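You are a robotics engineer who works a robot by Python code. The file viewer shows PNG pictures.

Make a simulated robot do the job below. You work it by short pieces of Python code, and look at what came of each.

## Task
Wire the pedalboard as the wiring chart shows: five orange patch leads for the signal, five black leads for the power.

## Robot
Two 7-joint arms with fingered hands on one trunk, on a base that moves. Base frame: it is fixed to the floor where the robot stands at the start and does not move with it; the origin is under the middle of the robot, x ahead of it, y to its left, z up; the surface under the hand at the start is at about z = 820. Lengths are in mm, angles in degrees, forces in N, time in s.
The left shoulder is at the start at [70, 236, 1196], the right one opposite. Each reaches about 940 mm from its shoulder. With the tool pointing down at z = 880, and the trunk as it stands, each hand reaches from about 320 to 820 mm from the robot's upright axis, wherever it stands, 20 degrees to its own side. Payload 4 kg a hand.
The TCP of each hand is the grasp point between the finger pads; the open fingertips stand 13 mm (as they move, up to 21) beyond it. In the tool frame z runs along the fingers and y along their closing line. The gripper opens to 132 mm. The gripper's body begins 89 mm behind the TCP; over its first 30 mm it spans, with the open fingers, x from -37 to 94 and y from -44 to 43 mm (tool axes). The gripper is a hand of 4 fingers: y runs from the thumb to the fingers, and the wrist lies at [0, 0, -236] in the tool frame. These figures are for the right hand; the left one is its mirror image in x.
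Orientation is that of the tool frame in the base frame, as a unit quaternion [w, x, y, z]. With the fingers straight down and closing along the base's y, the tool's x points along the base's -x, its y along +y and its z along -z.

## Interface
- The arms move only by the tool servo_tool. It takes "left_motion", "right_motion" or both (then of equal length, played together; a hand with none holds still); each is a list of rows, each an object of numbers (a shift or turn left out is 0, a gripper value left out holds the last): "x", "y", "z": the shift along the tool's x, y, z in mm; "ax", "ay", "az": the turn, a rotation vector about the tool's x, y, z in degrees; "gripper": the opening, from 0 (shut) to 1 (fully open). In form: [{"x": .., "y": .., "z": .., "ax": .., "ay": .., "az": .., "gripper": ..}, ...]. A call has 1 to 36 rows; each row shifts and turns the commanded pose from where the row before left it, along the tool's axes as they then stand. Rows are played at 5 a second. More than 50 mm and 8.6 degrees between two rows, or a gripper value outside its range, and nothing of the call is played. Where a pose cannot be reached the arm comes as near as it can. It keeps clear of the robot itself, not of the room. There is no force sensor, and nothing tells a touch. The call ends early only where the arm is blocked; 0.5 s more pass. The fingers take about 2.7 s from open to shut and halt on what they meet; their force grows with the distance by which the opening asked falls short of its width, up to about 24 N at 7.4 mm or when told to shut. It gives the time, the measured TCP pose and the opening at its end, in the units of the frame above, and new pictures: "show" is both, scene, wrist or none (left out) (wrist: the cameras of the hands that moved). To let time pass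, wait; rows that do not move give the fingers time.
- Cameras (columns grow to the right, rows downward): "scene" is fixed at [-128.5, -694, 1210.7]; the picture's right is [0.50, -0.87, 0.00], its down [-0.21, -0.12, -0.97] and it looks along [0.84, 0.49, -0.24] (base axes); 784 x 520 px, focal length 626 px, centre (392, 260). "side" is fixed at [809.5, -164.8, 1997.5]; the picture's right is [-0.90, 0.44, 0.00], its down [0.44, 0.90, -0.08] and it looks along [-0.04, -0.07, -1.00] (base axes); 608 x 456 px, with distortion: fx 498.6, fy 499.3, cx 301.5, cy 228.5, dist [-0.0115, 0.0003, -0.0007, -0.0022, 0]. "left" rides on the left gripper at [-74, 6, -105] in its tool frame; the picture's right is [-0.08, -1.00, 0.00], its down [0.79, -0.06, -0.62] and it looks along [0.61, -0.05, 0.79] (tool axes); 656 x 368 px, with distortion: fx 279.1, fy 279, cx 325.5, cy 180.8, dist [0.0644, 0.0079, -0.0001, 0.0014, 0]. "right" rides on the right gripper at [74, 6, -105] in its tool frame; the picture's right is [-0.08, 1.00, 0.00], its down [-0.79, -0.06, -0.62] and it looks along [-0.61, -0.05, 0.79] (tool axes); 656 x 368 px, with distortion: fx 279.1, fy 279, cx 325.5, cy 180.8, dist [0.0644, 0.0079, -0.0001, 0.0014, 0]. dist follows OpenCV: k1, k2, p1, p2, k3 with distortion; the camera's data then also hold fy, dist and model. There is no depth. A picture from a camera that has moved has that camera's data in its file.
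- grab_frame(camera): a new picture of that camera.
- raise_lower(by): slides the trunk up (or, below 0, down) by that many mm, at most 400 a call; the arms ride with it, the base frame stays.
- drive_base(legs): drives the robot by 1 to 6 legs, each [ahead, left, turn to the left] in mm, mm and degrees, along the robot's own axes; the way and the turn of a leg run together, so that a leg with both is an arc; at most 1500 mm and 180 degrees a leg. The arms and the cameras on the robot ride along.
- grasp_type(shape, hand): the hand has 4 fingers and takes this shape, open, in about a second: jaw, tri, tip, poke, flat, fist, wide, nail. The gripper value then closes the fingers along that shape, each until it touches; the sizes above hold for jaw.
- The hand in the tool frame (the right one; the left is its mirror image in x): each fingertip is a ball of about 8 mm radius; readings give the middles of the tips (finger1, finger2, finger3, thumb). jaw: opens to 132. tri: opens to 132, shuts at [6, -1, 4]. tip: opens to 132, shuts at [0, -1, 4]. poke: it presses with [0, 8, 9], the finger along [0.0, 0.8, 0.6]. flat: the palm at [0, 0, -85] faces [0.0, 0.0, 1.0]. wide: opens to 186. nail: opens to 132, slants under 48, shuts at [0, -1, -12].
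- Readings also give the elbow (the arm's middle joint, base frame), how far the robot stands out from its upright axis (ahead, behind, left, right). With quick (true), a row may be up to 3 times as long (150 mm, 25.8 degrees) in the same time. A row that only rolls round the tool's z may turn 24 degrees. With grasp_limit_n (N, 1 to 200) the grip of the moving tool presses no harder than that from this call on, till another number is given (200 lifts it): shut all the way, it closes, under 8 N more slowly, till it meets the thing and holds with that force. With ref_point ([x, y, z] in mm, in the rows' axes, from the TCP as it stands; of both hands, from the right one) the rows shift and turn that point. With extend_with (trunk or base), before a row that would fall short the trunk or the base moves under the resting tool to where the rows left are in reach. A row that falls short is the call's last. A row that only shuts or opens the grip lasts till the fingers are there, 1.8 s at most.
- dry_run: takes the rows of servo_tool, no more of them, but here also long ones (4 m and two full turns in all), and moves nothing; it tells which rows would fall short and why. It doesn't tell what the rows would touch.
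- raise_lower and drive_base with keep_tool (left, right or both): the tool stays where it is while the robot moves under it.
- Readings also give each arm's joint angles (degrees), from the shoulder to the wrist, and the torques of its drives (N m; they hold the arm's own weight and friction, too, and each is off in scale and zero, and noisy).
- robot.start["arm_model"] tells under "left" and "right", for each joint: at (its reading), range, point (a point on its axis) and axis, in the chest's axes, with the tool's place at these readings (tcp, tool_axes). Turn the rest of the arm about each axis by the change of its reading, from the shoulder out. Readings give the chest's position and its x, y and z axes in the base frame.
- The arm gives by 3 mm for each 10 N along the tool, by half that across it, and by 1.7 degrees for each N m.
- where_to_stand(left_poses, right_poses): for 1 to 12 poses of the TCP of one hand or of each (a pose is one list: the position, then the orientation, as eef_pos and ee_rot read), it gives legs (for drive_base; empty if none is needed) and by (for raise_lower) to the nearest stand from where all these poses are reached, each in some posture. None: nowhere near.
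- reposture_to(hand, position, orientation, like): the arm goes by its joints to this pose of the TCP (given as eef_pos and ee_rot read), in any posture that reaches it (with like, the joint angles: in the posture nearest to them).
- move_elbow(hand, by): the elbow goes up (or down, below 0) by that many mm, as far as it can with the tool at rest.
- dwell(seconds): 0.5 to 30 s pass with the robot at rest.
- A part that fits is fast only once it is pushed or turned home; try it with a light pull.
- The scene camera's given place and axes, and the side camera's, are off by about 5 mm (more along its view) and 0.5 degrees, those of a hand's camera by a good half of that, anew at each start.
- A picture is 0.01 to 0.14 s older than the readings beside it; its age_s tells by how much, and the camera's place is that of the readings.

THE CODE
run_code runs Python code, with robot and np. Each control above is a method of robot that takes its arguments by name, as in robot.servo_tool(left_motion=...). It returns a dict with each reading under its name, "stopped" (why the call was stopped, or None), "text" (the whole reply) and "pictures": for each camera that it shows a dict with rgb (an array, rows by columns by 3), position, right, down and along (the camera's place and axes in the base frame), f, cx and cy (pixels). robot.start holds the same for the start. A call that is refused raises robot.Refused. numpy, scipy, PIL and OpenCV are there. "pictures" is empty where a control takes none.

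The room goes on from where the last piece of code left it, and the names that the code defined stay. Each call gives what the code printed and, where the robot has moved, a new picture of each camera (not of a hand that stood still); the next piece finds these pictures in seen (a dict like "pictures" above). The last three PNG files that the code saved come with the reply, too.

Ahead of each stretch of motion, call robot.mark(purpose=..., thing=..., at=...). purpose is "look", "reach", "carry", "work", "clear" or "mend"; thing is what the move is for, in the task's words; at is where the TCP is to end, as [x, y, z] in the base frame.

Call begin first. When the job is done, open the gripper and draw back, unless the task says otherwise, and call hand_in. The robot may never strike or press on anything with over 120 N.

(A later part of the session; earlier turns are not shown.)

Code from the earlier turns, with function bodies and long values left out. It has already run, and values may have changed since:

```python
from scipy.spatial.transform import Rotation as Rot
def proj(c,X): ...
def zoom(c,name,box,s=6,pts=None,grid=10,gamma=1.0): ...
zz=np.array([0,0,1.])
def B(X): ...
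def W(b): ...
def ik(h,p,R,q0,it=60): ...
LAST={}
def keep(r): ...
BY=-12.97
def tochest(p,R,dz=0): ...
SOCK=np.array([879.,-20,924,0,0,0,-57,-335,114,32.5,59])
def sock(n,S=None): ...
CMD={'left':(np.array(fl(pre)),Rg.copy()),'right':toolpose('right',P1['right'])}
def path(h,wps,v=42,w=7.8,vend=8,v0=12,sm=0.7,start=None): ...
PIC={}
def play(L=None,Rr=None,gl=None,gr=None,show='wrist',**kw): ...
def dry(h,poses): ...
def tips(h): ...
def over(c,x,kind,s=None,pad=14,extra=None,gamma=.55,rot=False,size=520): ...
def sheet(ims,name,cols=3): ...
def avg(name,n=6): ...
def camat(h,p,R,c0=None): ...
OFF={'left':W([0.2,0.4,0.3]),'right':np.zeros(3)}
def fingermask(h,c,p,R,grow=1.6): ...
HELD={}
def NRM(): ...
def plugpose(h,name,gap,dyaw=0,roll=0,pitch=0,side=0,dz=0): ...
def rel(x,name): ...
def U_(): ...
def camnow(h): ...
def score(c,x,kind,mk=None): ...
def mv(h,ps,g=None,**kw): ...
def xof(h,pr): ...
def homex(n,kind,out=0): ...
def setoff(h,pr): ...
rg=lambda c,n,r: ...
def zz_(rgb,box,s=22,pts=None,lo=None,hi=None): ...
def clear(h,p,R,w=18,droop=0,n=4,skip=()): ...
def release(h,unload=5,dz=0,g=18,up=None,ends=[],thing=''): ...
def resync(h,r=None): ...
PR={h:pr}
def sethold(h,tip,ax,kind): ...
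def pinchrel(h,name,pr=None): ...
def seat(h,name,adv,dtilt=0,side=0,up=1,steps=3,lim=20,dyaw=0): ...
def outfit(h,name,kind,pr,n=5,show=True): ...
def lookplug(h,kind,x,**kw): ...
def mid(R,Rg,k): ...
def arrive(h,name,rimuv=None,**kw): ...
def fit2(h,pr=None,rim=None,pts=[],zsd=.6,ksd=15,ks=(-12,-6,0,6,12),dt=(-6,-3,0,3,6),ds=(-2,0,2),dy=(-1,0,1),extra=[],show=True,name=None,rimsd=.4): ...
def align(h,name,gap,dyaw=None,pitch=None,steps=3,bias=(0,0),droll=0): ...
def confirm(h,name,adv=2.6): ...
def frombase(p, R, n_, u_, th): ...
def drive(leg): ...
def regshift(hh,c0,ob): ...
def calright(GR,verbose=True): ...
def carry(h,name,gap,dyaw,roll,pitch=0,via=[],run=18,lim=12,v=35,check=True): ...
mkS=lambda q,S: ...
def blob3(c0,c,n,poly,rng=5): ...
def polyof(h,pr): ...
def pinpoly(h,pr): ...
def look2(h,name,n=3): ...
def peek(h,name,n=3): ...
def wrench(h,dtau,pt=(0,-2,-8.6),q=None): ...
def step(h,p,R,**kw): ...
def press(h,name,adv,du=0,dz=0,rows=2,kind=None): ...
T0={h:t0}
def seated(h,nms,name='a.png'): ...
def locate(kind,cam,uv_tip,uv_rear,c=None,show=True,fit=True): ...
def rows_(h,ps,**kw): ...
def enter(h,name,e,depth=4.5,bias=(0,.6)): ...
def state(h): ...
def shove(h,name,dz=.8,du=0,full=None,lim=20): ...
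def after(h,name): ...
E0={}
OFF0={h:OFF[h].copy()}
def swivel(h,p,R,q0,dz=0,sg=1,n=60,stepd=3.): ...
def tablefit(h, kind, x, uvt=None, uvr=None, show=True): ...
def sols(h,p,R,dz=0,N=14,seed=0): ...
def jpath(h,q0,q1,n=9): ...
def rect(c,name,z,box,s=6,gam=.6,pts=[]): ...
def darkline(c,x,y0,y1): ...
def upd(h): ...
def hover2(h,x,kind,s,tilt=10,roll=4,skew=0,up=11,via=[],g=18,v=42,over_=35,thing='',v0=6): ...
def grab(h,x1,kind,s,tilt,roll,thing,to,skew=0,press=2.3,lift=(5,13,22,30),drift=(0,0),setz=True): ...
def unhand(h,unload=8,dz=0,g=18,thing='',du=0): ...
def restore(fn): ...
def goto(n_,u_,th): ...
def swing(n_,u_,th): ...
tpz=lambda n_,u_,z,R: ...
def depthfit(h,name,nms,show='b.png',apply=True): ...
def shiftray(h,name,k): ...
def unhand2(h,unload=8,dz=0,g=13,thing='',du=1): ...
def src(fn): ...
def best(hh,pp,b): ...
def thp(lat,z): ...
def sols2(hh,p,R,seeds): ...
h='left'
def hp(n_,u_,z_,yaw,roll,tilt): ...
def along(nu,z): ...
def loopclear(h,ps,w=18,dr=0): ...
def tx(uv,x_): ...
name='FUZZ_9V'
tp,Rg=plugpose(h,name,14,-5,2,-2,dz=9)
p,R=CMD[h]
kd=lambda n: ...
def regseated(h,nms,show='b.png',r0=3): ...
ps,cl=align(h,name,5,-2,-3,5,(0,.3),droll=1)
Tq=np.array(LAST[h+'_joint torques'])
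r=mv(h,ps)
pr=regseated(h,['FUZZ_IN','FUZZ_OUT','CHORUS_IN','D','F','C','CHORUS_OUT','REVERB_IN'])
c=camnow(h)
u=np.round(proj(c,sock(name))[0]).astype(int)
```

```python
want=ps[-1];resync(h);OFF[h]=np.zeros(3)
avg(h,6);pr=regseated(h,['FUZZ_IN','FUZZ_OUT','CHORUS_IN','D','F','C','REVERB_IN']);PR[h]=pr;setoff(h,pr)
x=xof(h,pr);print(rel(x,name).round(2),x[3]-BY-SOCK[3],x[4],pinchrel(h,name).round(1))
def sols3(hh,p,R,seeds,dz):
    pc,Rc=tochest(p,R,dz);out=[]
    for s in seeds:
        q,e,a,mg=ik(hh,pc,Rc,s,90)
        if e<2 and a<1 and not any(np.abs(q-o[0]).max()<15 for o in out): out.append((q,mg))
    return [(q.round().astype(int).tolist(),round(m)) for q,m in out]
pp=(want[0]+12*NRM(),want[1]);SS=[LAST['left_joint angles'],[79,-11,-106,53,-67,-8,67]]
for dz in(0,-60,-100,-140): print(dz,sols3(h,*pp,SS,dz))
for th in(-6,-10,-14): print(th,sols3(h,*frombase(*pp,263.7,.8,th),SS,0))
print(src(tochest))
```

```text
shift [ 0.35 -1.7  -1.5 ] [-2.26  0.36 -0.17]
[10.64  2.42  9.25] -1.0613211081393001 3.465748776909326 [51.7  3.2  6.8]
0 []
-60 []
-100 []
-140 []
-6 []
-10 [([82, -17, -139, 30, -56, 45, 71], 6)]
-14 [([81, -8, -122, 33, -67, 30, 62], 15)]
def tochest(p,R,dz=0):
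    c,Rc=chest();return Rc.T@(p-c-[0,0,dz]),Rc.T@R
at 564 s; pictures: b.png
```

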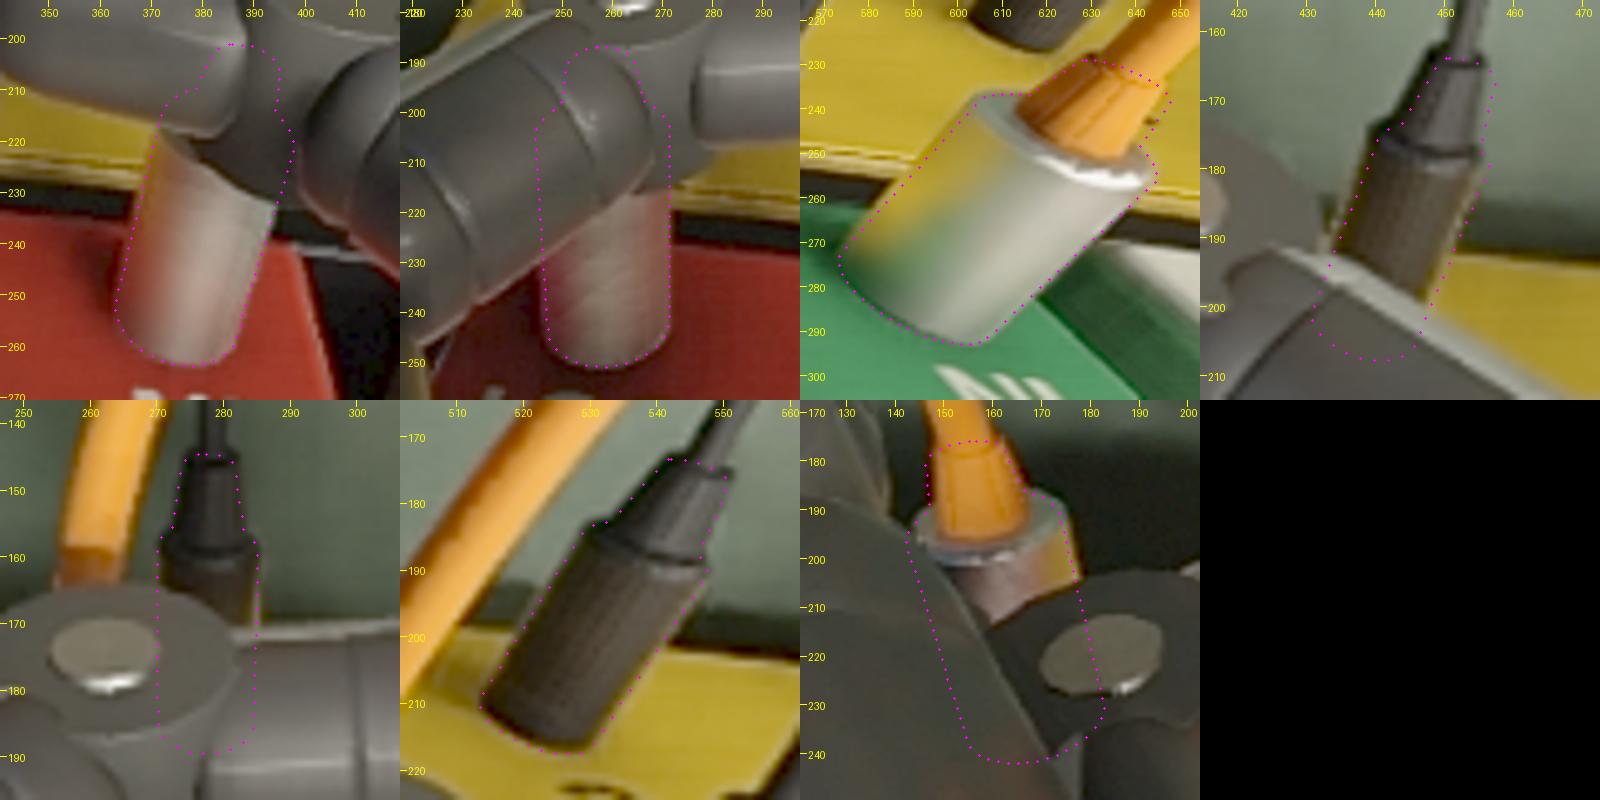

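```python
for b in[(283,-15,-12),(283,-30,-10),(290,-15,-12)]: print(b,sols3(h,*frombase(*pp,*b),SS,0))
p,R=CMD[h];Rn=Rot.from_rotvec(-np.radians(3)*U_()).as_matrix()@R
ps=[(p+W([-2,0,5]),mid(R,Rn,.4)),(p+W([-6,0,11]),mid(R,Rn,.8)),(p+W([-8,0,14]),Rn)]
r=dry(h,ps)
if 'every row' in r['text']:
    robot.mark(purpose='mend',thing='black power lead into FUZZ 9V',at=want[0].tolist())
    mv(h,ps)
    x0=np.array(LAST['robot x, y, heading']);b=B(np.r_[x0[:2],0]);t0=x0[2]-BY;th=-12.5;m=np.radians((t0+th)/2);d=np.array([283,-15])-b[:2]
    leg=[round(float(d[0]*np.cos(m)+d[1]*np.sin(m)),1),round(float(-d[0]*np.sin(m)+d[1]*np.cos(m)),1),round(float(th-t0),1)];print(leg)
    r=keep(robot.drive_base(legs=[leg],keep_tool='left'));print(r['stopped'],B(np.array(r['left_eef_pos'])-CMD[h][0]).round(1),r['left_joint angles'],r['robot x, y, heading'],r['clock'])
    resync('left');resync('right');avg(h,6)
    pr=regseated(h,['FUZZ_IN','FUZZ_OUT','CHORUS_IN','D','F','C','REVERB_IN'],r0=5);PR[h]=pr;setoff(h,pr)
    x=fit2(h,rim=(330,202.5),ks=(-3,0,3),dt=(-4,-2,0,2,4),ds=(-1,0,1),dy=(-1,0,1),zsd=.5,ksd=8,rimsd=1.5,name=name)
```

```text
(283, -15, -12) [([81, -4, -114, 43, -70, 21, 62], 14)]
(283, -30, -10) [([81, -5, -114, 42, -70, 21, 61], 14)]
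(290, -15, -12) [([81, -2, -113, 46, -70, 19, 64], 14)]
dry 3 every row is in reach
left fingertips at the last pose, as now bent (base frame): [[732.0, -392.0, 941.0], [773.0, -317.0, 945.0], [776.0, -408.0, 943.0], [777.0, -299.0, 946.0]]
left rows 3 B [ 822.7 -126.7  931.8] err [-2.34  2.73 -3.53] [0.47 0.32 0.13] w 0.6 tips [-0.5, 7.0, -10.6] [-0.2, -11.4, -12.5] q [  93.  -19. -139.   54.  -44.   32.   88.] t 564.8
[21.2, -13.2, -10.4]
None [-1.1  1.5 -2. ] [96.8, 0.9, -133.1, 76.8, -45.6, 17.7, 92.8] [270.1, -79.5, -25.2] 567.1
 shift [ 0.65 -0.65 -1.5 ] [-1.53  0.66  0.54]
fit tip [ 863.3 -126.2  946.7] yaw -1.5 pitch 7.7 [] sd [0.8 0.2 0.8 0.4 1.2] [(99, 0.27)]
 in hand: tip [ 40.4  -0.3 -14.5] s 41.0 axis [-1.8 -7.5] tilt -9.8 skew 2.2 priors [ 0.1  0.   0.3 -0.2]
 gap,side,up [19.84  4.18 24.92] yaw -0.8 pitch 7.7
at 567 s; pictures: scene, right, left, side, b.png, a.png
```

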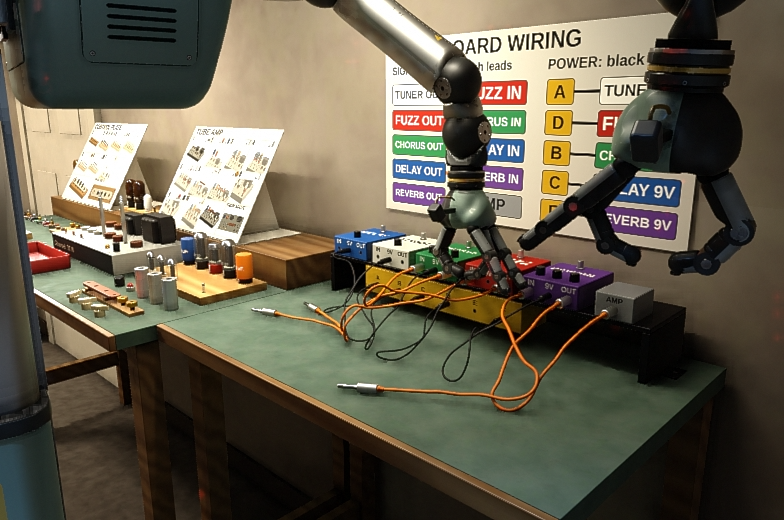

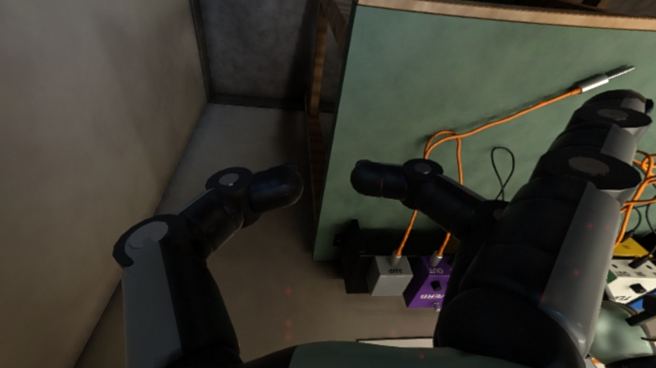

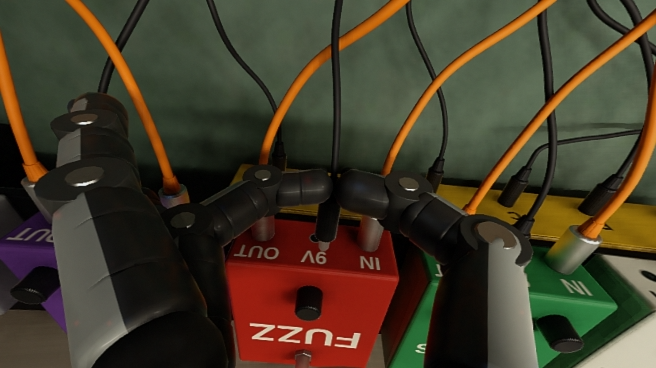

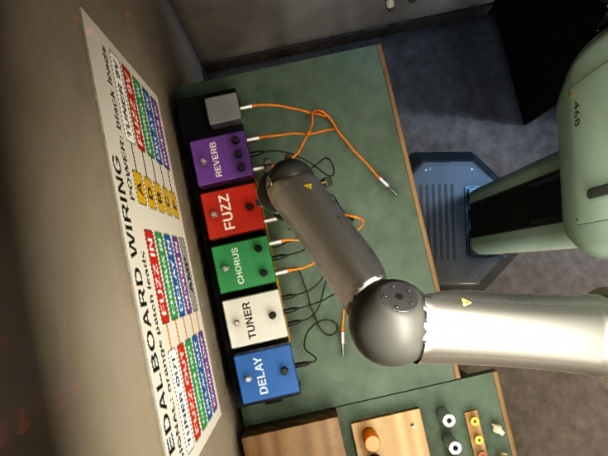

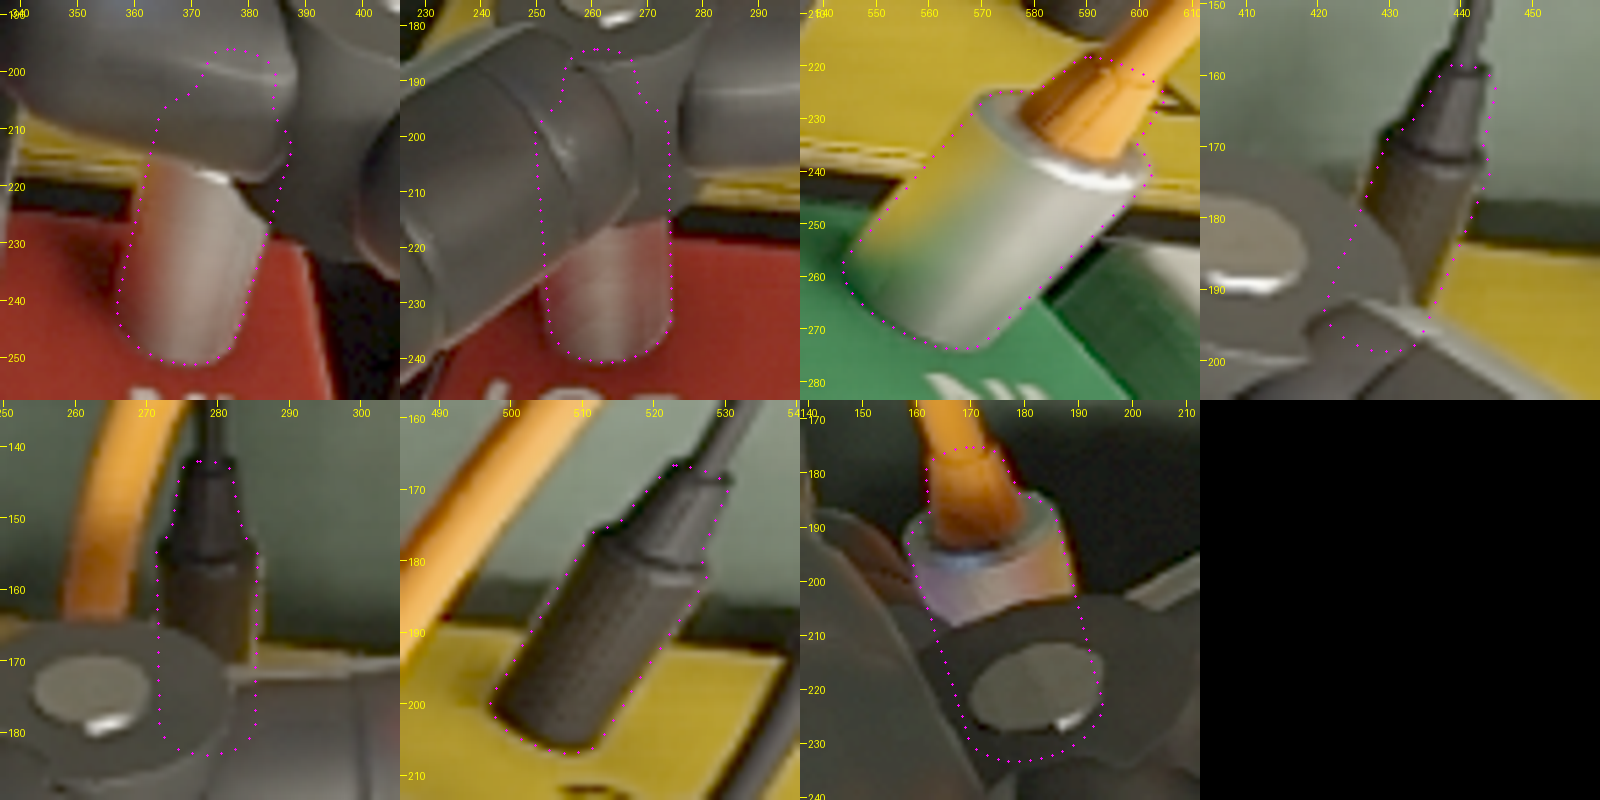

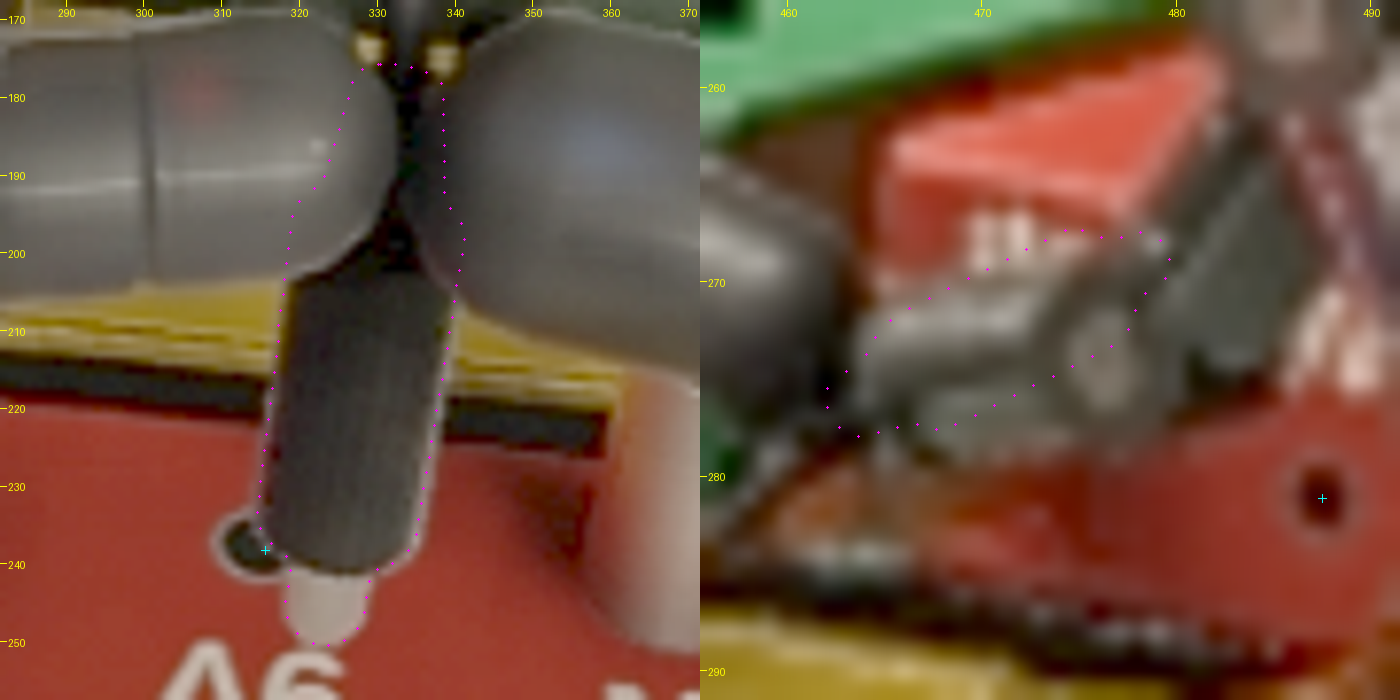

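```python
ps,cl=align(h,name,4.5,-1.5,-2,6,(0,.5))
ps=[(p+k*U_(),R) for (p,R),k in zip(ps,(-2,-3,-2.5,-1.5,-.5,0))]
r=dry(h,ps)
if 'every row' in r['text']:
    robot.mark(purpose='mend',thing='black power lead into FUZZ 9V',at=ps[-1][0].tolist())
    Tq=np.array(LAST[h+'_joint torques'])
    r=mv(h,ps);print(tips(h),wrench(h,np.array(LAST[h+'_joint torques'])-Tq)[0])
    avg(h,6);pr=regseated(h,['FUZZ_IN','FUZZ_OUT','CHORUS_IN','F','C','REVERB_IN']);PR[h]=pr;setoff(h,pr)
    x=fit2(h,rim=(330,202.5),ks=(-3,0,3),dt=(-4,-2,0,2,4),ds=(-1,0,1),dy=(-1,0,1),zsd=.5,ksd=8,rimsd=1.5,name=name);print(pinchrel(h,name).round(1))
    c=camnow(h);u=np.round(proj(c,sock(name))[0]).astype(int);zz_(PIC[h]['rgb'],[u[0]-18,u[1]-26,u[0]+18,u[1]+12],s=20,pts=rg(c,name,3.35)).save('c.png')
```

```text
clearance at home [(('REVERB_IN', 'idleF'), -9.3), (('pedals', 'idleF'), -6.8), (('FUZZ_IN', 'thumb'), -5.0), (('knobs', 'idleF'), -2.2)]
dry 6 every row is in reach
left fingertips at the last pose, as now bent (base frame): [[745.0, -400.0, 927.0], [787.0, -324.0, 927.0], [789.0, -411.0, 918.0], [792.0, -307.0, 928.0]]
left rows 6 B [ 837.1 -133.7  916.6] err [-0.47 -1.9   0.64] [-0.38  0.06 -0.39] w 0.6 tips [-0.5, 7.0, -10.6] [-0.2, -11.4, -12.5] q [  88.   -3. -129.   55.  -55.   31.   77.] t 568.7
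[[-22.6  89.3  -2. ]
 [ -0.5   7.  -10.6]
 [ 23.6  95.3  -7.3]
 [ -0.2 -11.4 -12.5]] [-0.3  4.  -3.8]
 shift [-2.35  0.   -0.75] [-0.52 -2.36  0.57]
fit tip [ 878.2 -133.   923. ] yaw -2.7 pitch -1.9 [] sd [0.7 0.2 1.  0.6 1.4] [(86, 0.15)]
 in hand: tip [ 40.5  -0.1 -14.6] s 41.1 axis [-2.1 -7.6] tilt -9.8 skew 2.7 priors [ 0.  -0.1  0.3  0. ]
 gap,side,up [ 4.88 -2.49  1.14] yaw -2.0 pitch -1.9
[46.  -1.1  2.5]
at 569 s; pictures: scene, left, side, b.png, a.png, c.png
```

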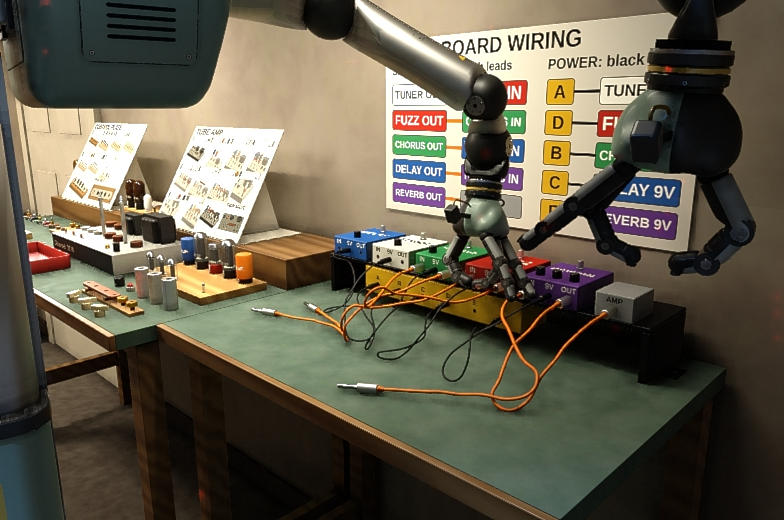

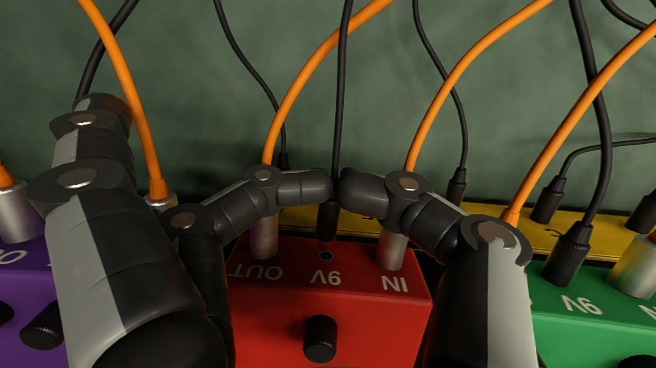

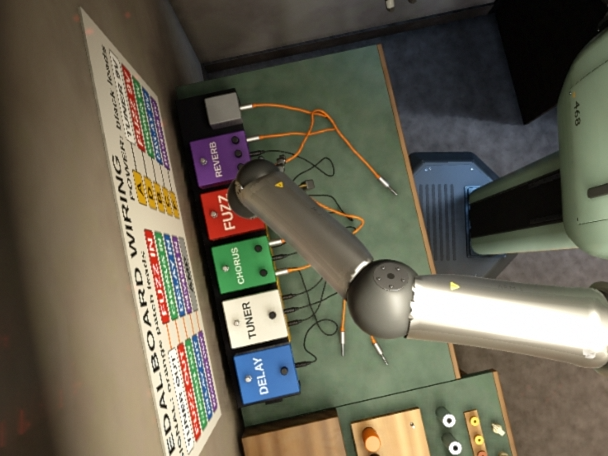

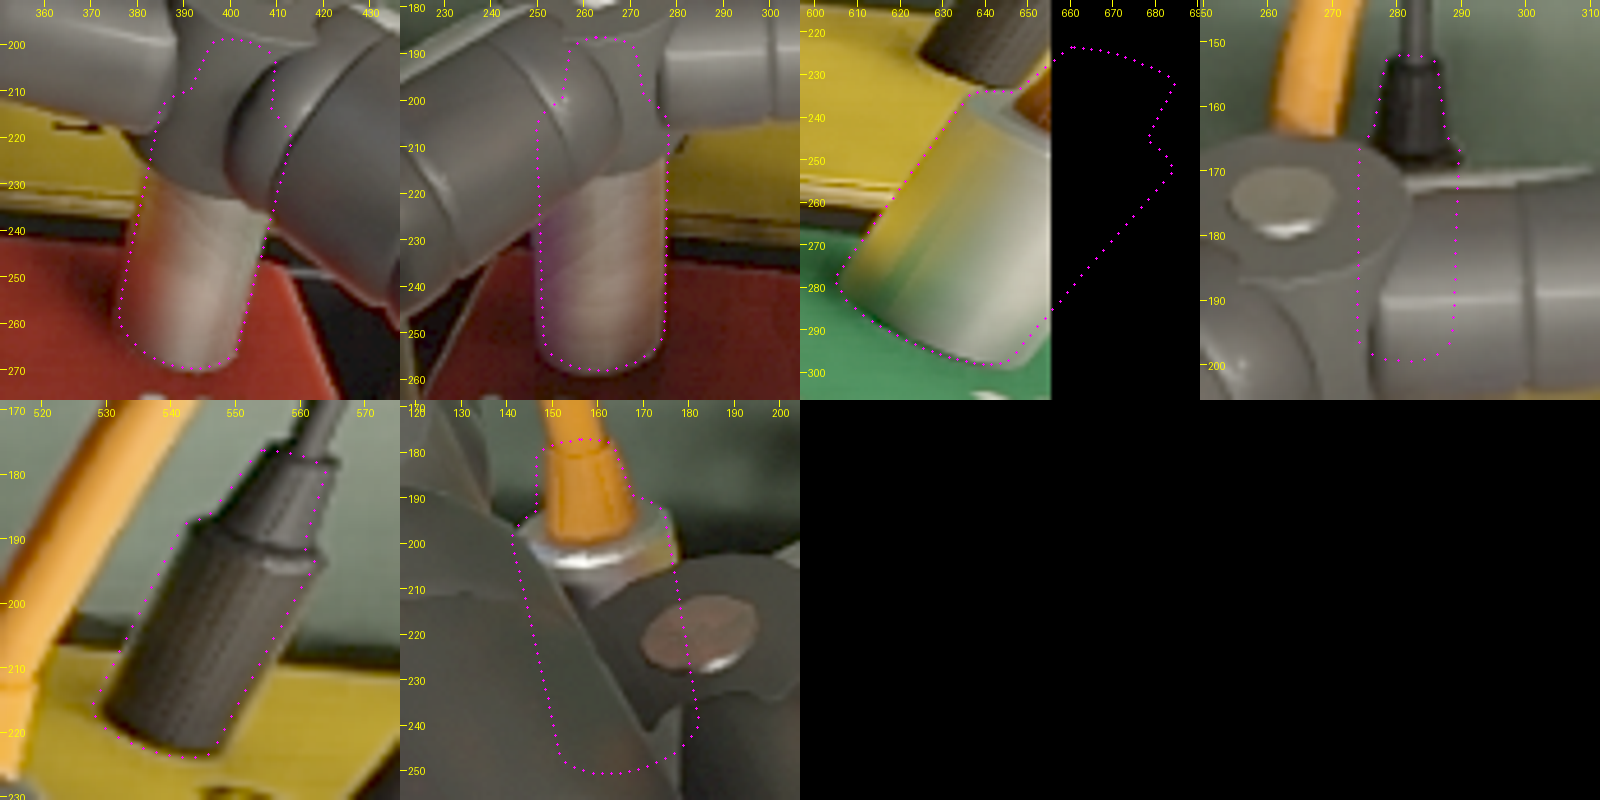

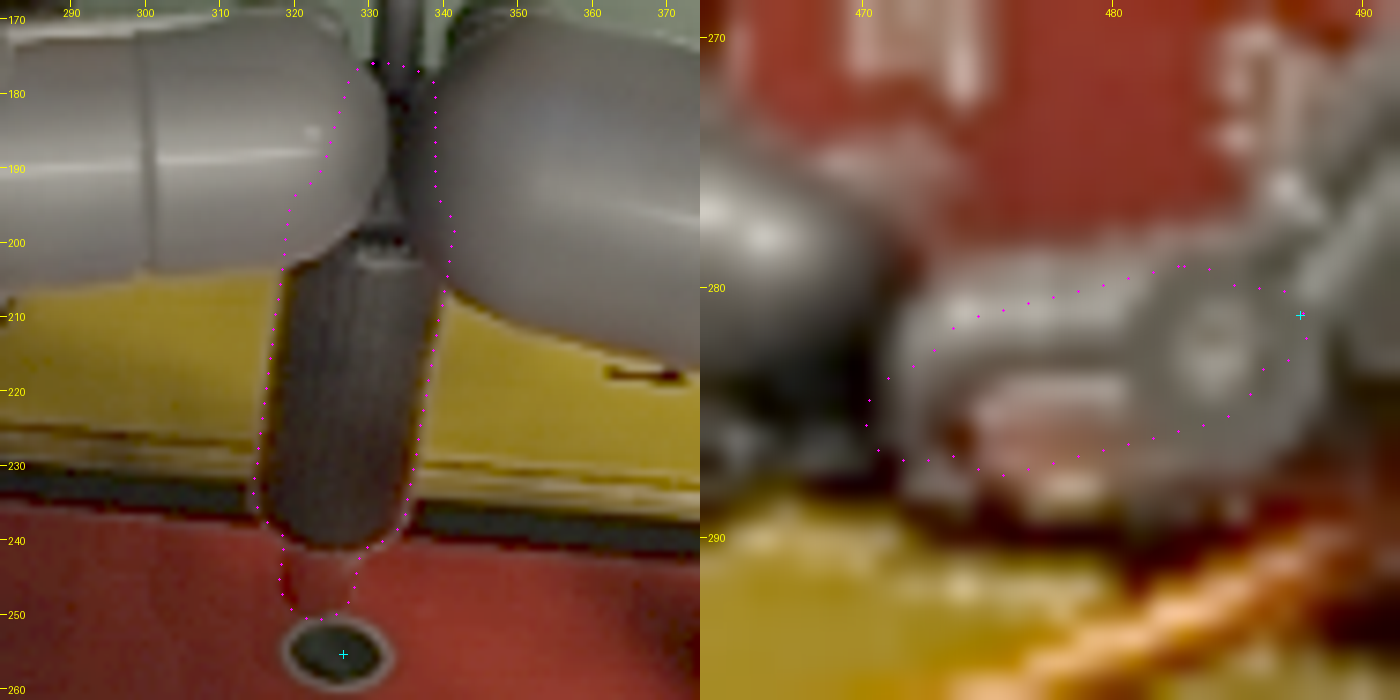

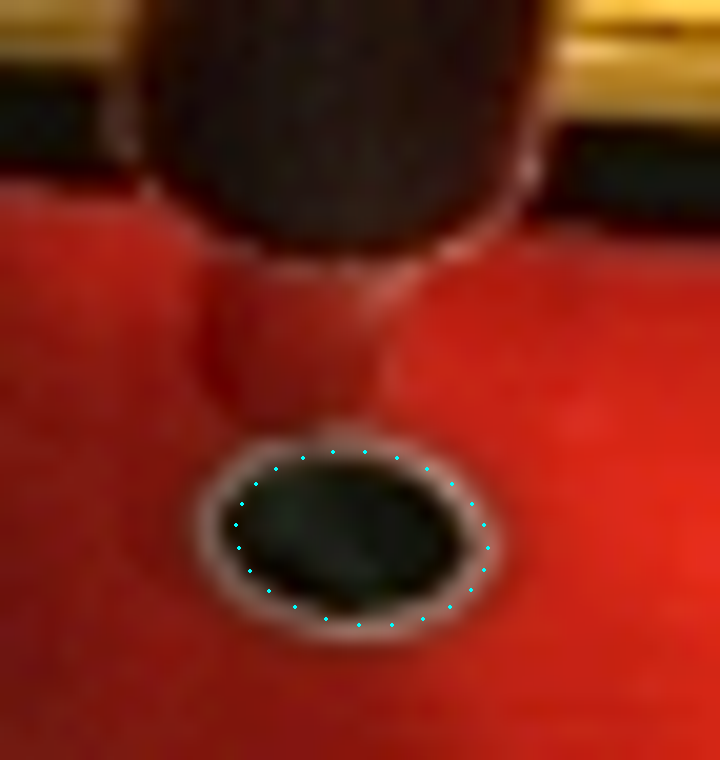

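```python
e=rel(xof(h,PR[h]),name);e[1]=-2.4
OFF0[h]=OFF[h].copy();T0[h]=np.array(LAST[h+'_joint torques']);E0[h]=(np.array(LAST[h+'_eef_pos']),e[0],CMD[h][0].copy())
p,R=CMD[h];lat=-e[1]*U_()-(e[2]-.3)*zz
ps=[(p+.6*lat+1*NRM(),R),(p+lat+2.8*NRM(),R),(p+lat+5.2*NRM(),R),(p+lat+(e[0]+3)*NRM(),R)]
robot.mark(purpose='mend',thing='black power lead into FUZZ 9V',at=(ps[-1][0]+6*NRM()).tolist())
r=mv(h,ps);state(h);print(tips(h))
avg(h,6);pr=regseated(h,['FUZZ_IN','FUZZ_OUT','CHORUS_IN','F','C','REVERB_IN']);PR[h]=pr;setoff(h,pr)
x=fit2(h,rim=(330,202.5),ks=(-3,0,3),dt=(-4,-2,0,2,4),ds=(-1,0,1),dy=(-1,0,1),zsd=.5,ksd=8,rimsd=1.5,name=name);print(pinchrel(h,name).round(1))
c=camnow(h);u=np.round(proj(c,sock(name))[0]).astype(int);zz_(PIC[h]['rgb'],[u[0]-18,u[1]-26,u[0]+18,u[1]+12],s=20,pts=rg(c,name,3.35)).save('c.png')
```

```text
left rows 4 B [ 842.7 -130.9  916.7] err [-2.83 -1.44  1.61] [-0.19  0.14  0.09] w 0.4 tips [-0.5, 7.0, -10.6] [-0.2, -11.4, -12.5] q [  88.   -3. -130.   53.  -55.   33.   76.] t 569.8
  depth 1.1 lag 1.9 lat [2.1 0.8] F [ 5.2 -0.7 -2.9] 569.8
[[-22.6  89.3  -2. ]
 [ -0.5   7.  -10.6]
 [ 22.6  98.1  -8.6]
 [ -0.2 -11.4 -12.5]]
 shift [ 0. -1. -3.] [-2.66 -0.04  1.71]
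fit tip [ 883.8 -131.3  923.6] yaw -3.3 pitch -2.1 [] sd [0.8 0.3 1.4 0.7 1.9] [(74, 0.26)]
 in hand: tip [ 40.9   0.3 -14.4] s 41.5 axis [-2.  -7.5] tilt -9.6 skew 3.2 priors [ 0.2 -0.1  0.4  0.4]
 gap,side,up [-0.68 -0.65  1.79] yaw -2.5 pitch -2.1
[40.8  1.2  3.3]
at 570 s; pictures: scene, left, side, b.png, a.png, c.png
```

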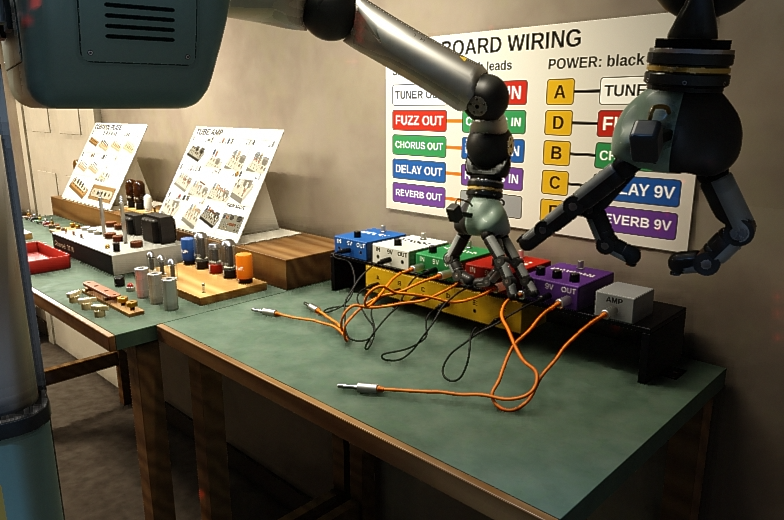

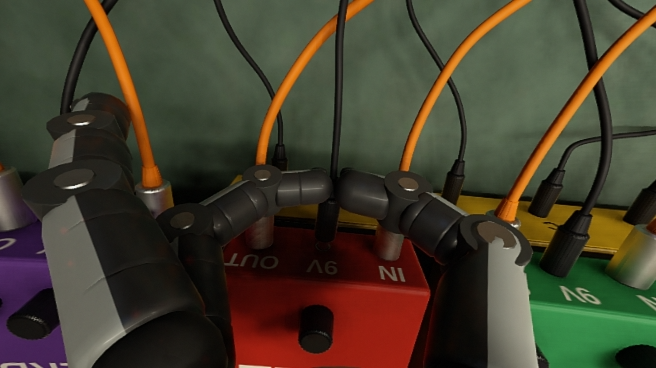

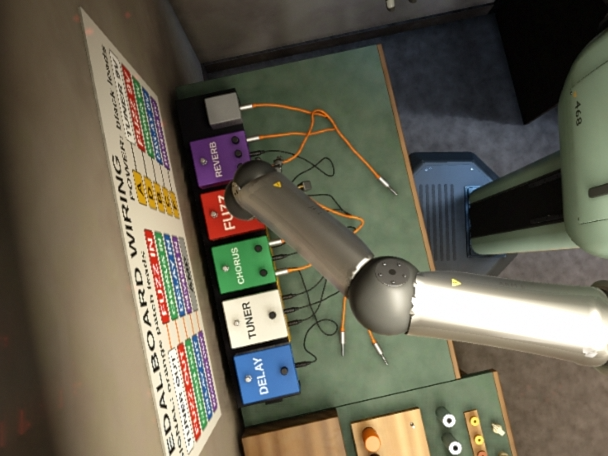

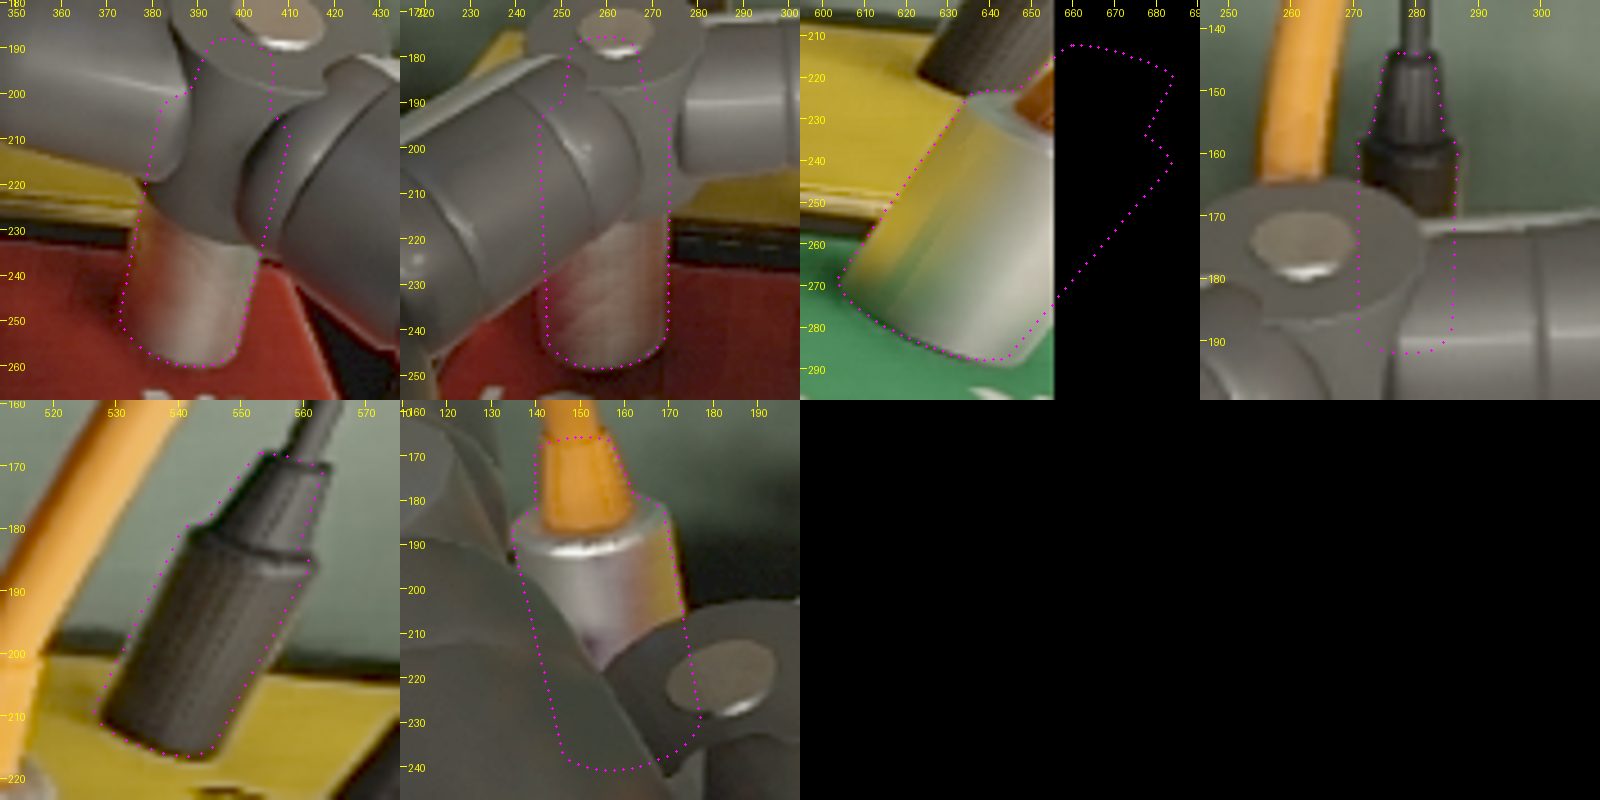

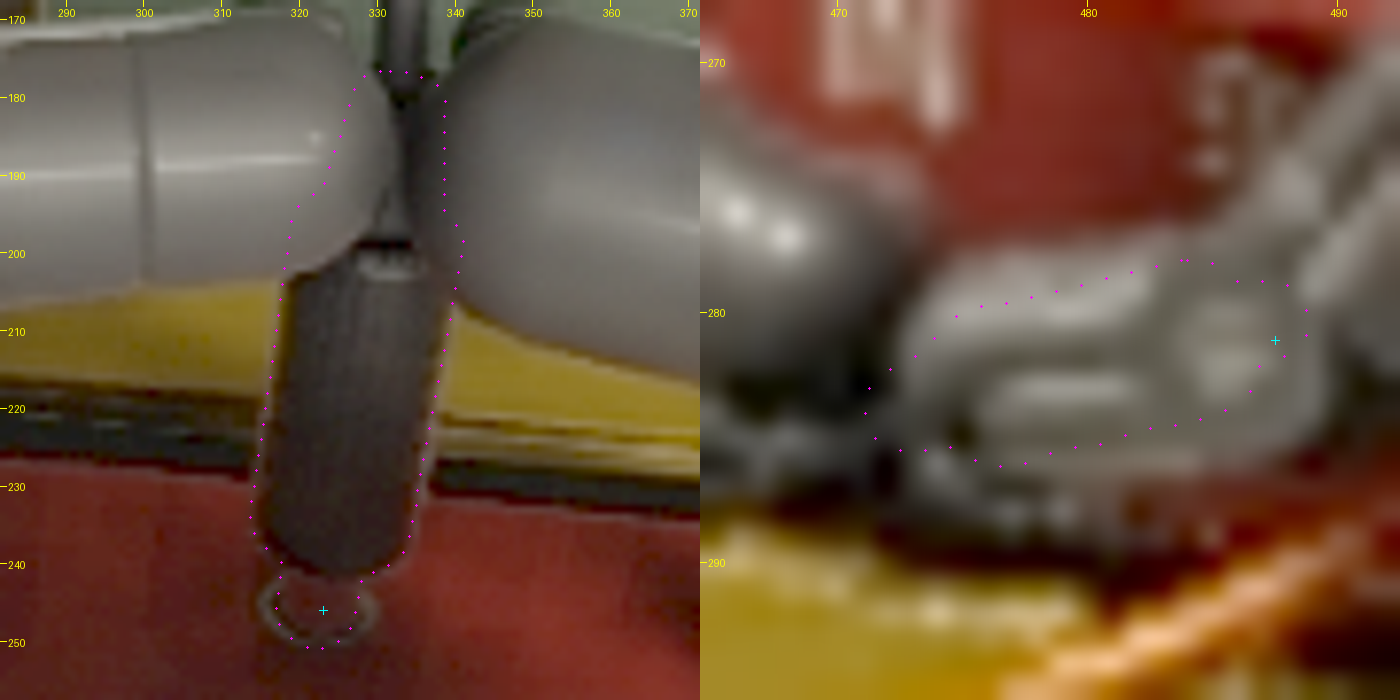

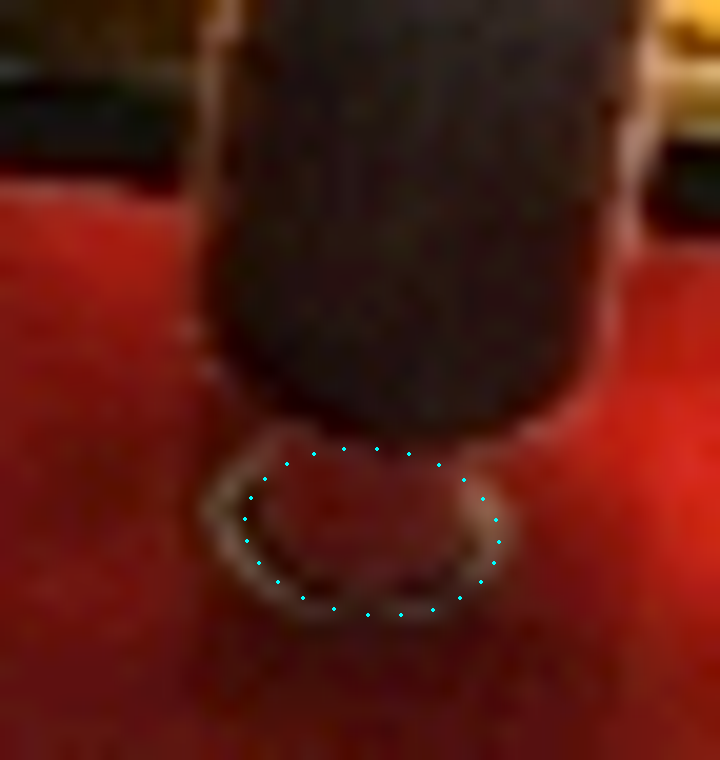

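```python
p,R=CMD[h];t,d_,_=HELD[h];g=t-d_*t[0]/d_[0];ps=[]
for a,tl,yw,dz in[(2,1.5,0,0),(3.5,6,-.7,.1),(4.5,12,-1.7,.3),(5,18,-2.7,.5),(5.3,23,-3.5,.6)]:
    Ri=(Rot.from_euler('z',yw,degrees=True)*Rot.from_rotvec(-np.radians(tl)*U_())).as_matrix()@R
    ps.append((p+R@g-Ri@g+a*NRM()+dz*zz-.1*a*U_(),Ri))
r=dry(h,ps)
def lookB():
    avg(h,6);pr=regseated(h,['FUZZ_IN','FUZZ_OUT','CHORUS_IN','F','C','D','REVERB_IN']);PR[h]=pr;setoff(h,pr);print('pinch',pinchrel(h,name).round(1))
    c=camnow(h);u=np.round(proj(c,sock(name))[0]).astype(int)
    sheet([zz_(PIC[h]['rgb'],[u[0]-22,u[1]-46,u[0]+22,u[1]+12],s=13,pts=rg(c,name,3.35))]+[over(c,np.r_[homex(name,'B')[:3]-k*NRM(),homex(name,'B')[3:]],'Bb',size=600,pad=8,gamma=.4) for k in(0,4)],'a.png')
if 'every row' in r['text']:
    r=mv(h,ps);state(h);print(tips(h));lookB()
```

```text
dry 5 every row is in reach
left fingertips at the last pose, as now bent (base frame): [[754.0, -397.0, 917.0], [799.0, -325.0, 926.0], [793.0, -418.0, 933.0], [804.0, -307.0, 928.0]]
left rows 5 B [ 849.  -130.5  917.1] err [-4.59 -0.31  1.39] [-0.22  0.49  0.38] w 0.6 tips [-0.6, 8.4, -10.6] [-0.2, -11.4, -12.5] q [  91.    4. -126.   79.  -51.   -3.   86.] t 571.2
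  depth 7.6 lag 3.5 lat [2.7 1.6] F [ 7.7 -3.2 -0.1] 571.2
[[-23.1  89.7  -3.5]
 [ -0.6   8.4 -10.6]
 [ 23.1  95.4  -5.9]
 [ -0.2 -11.4 -12.5]]
 shift [ 2.35 -2.   -1.5 ] [-2.33  2.4  -0.83]
pinch [37.8  3.   3.1]
at 571 s; pictures: scene, left, side, b.png, a.png
```

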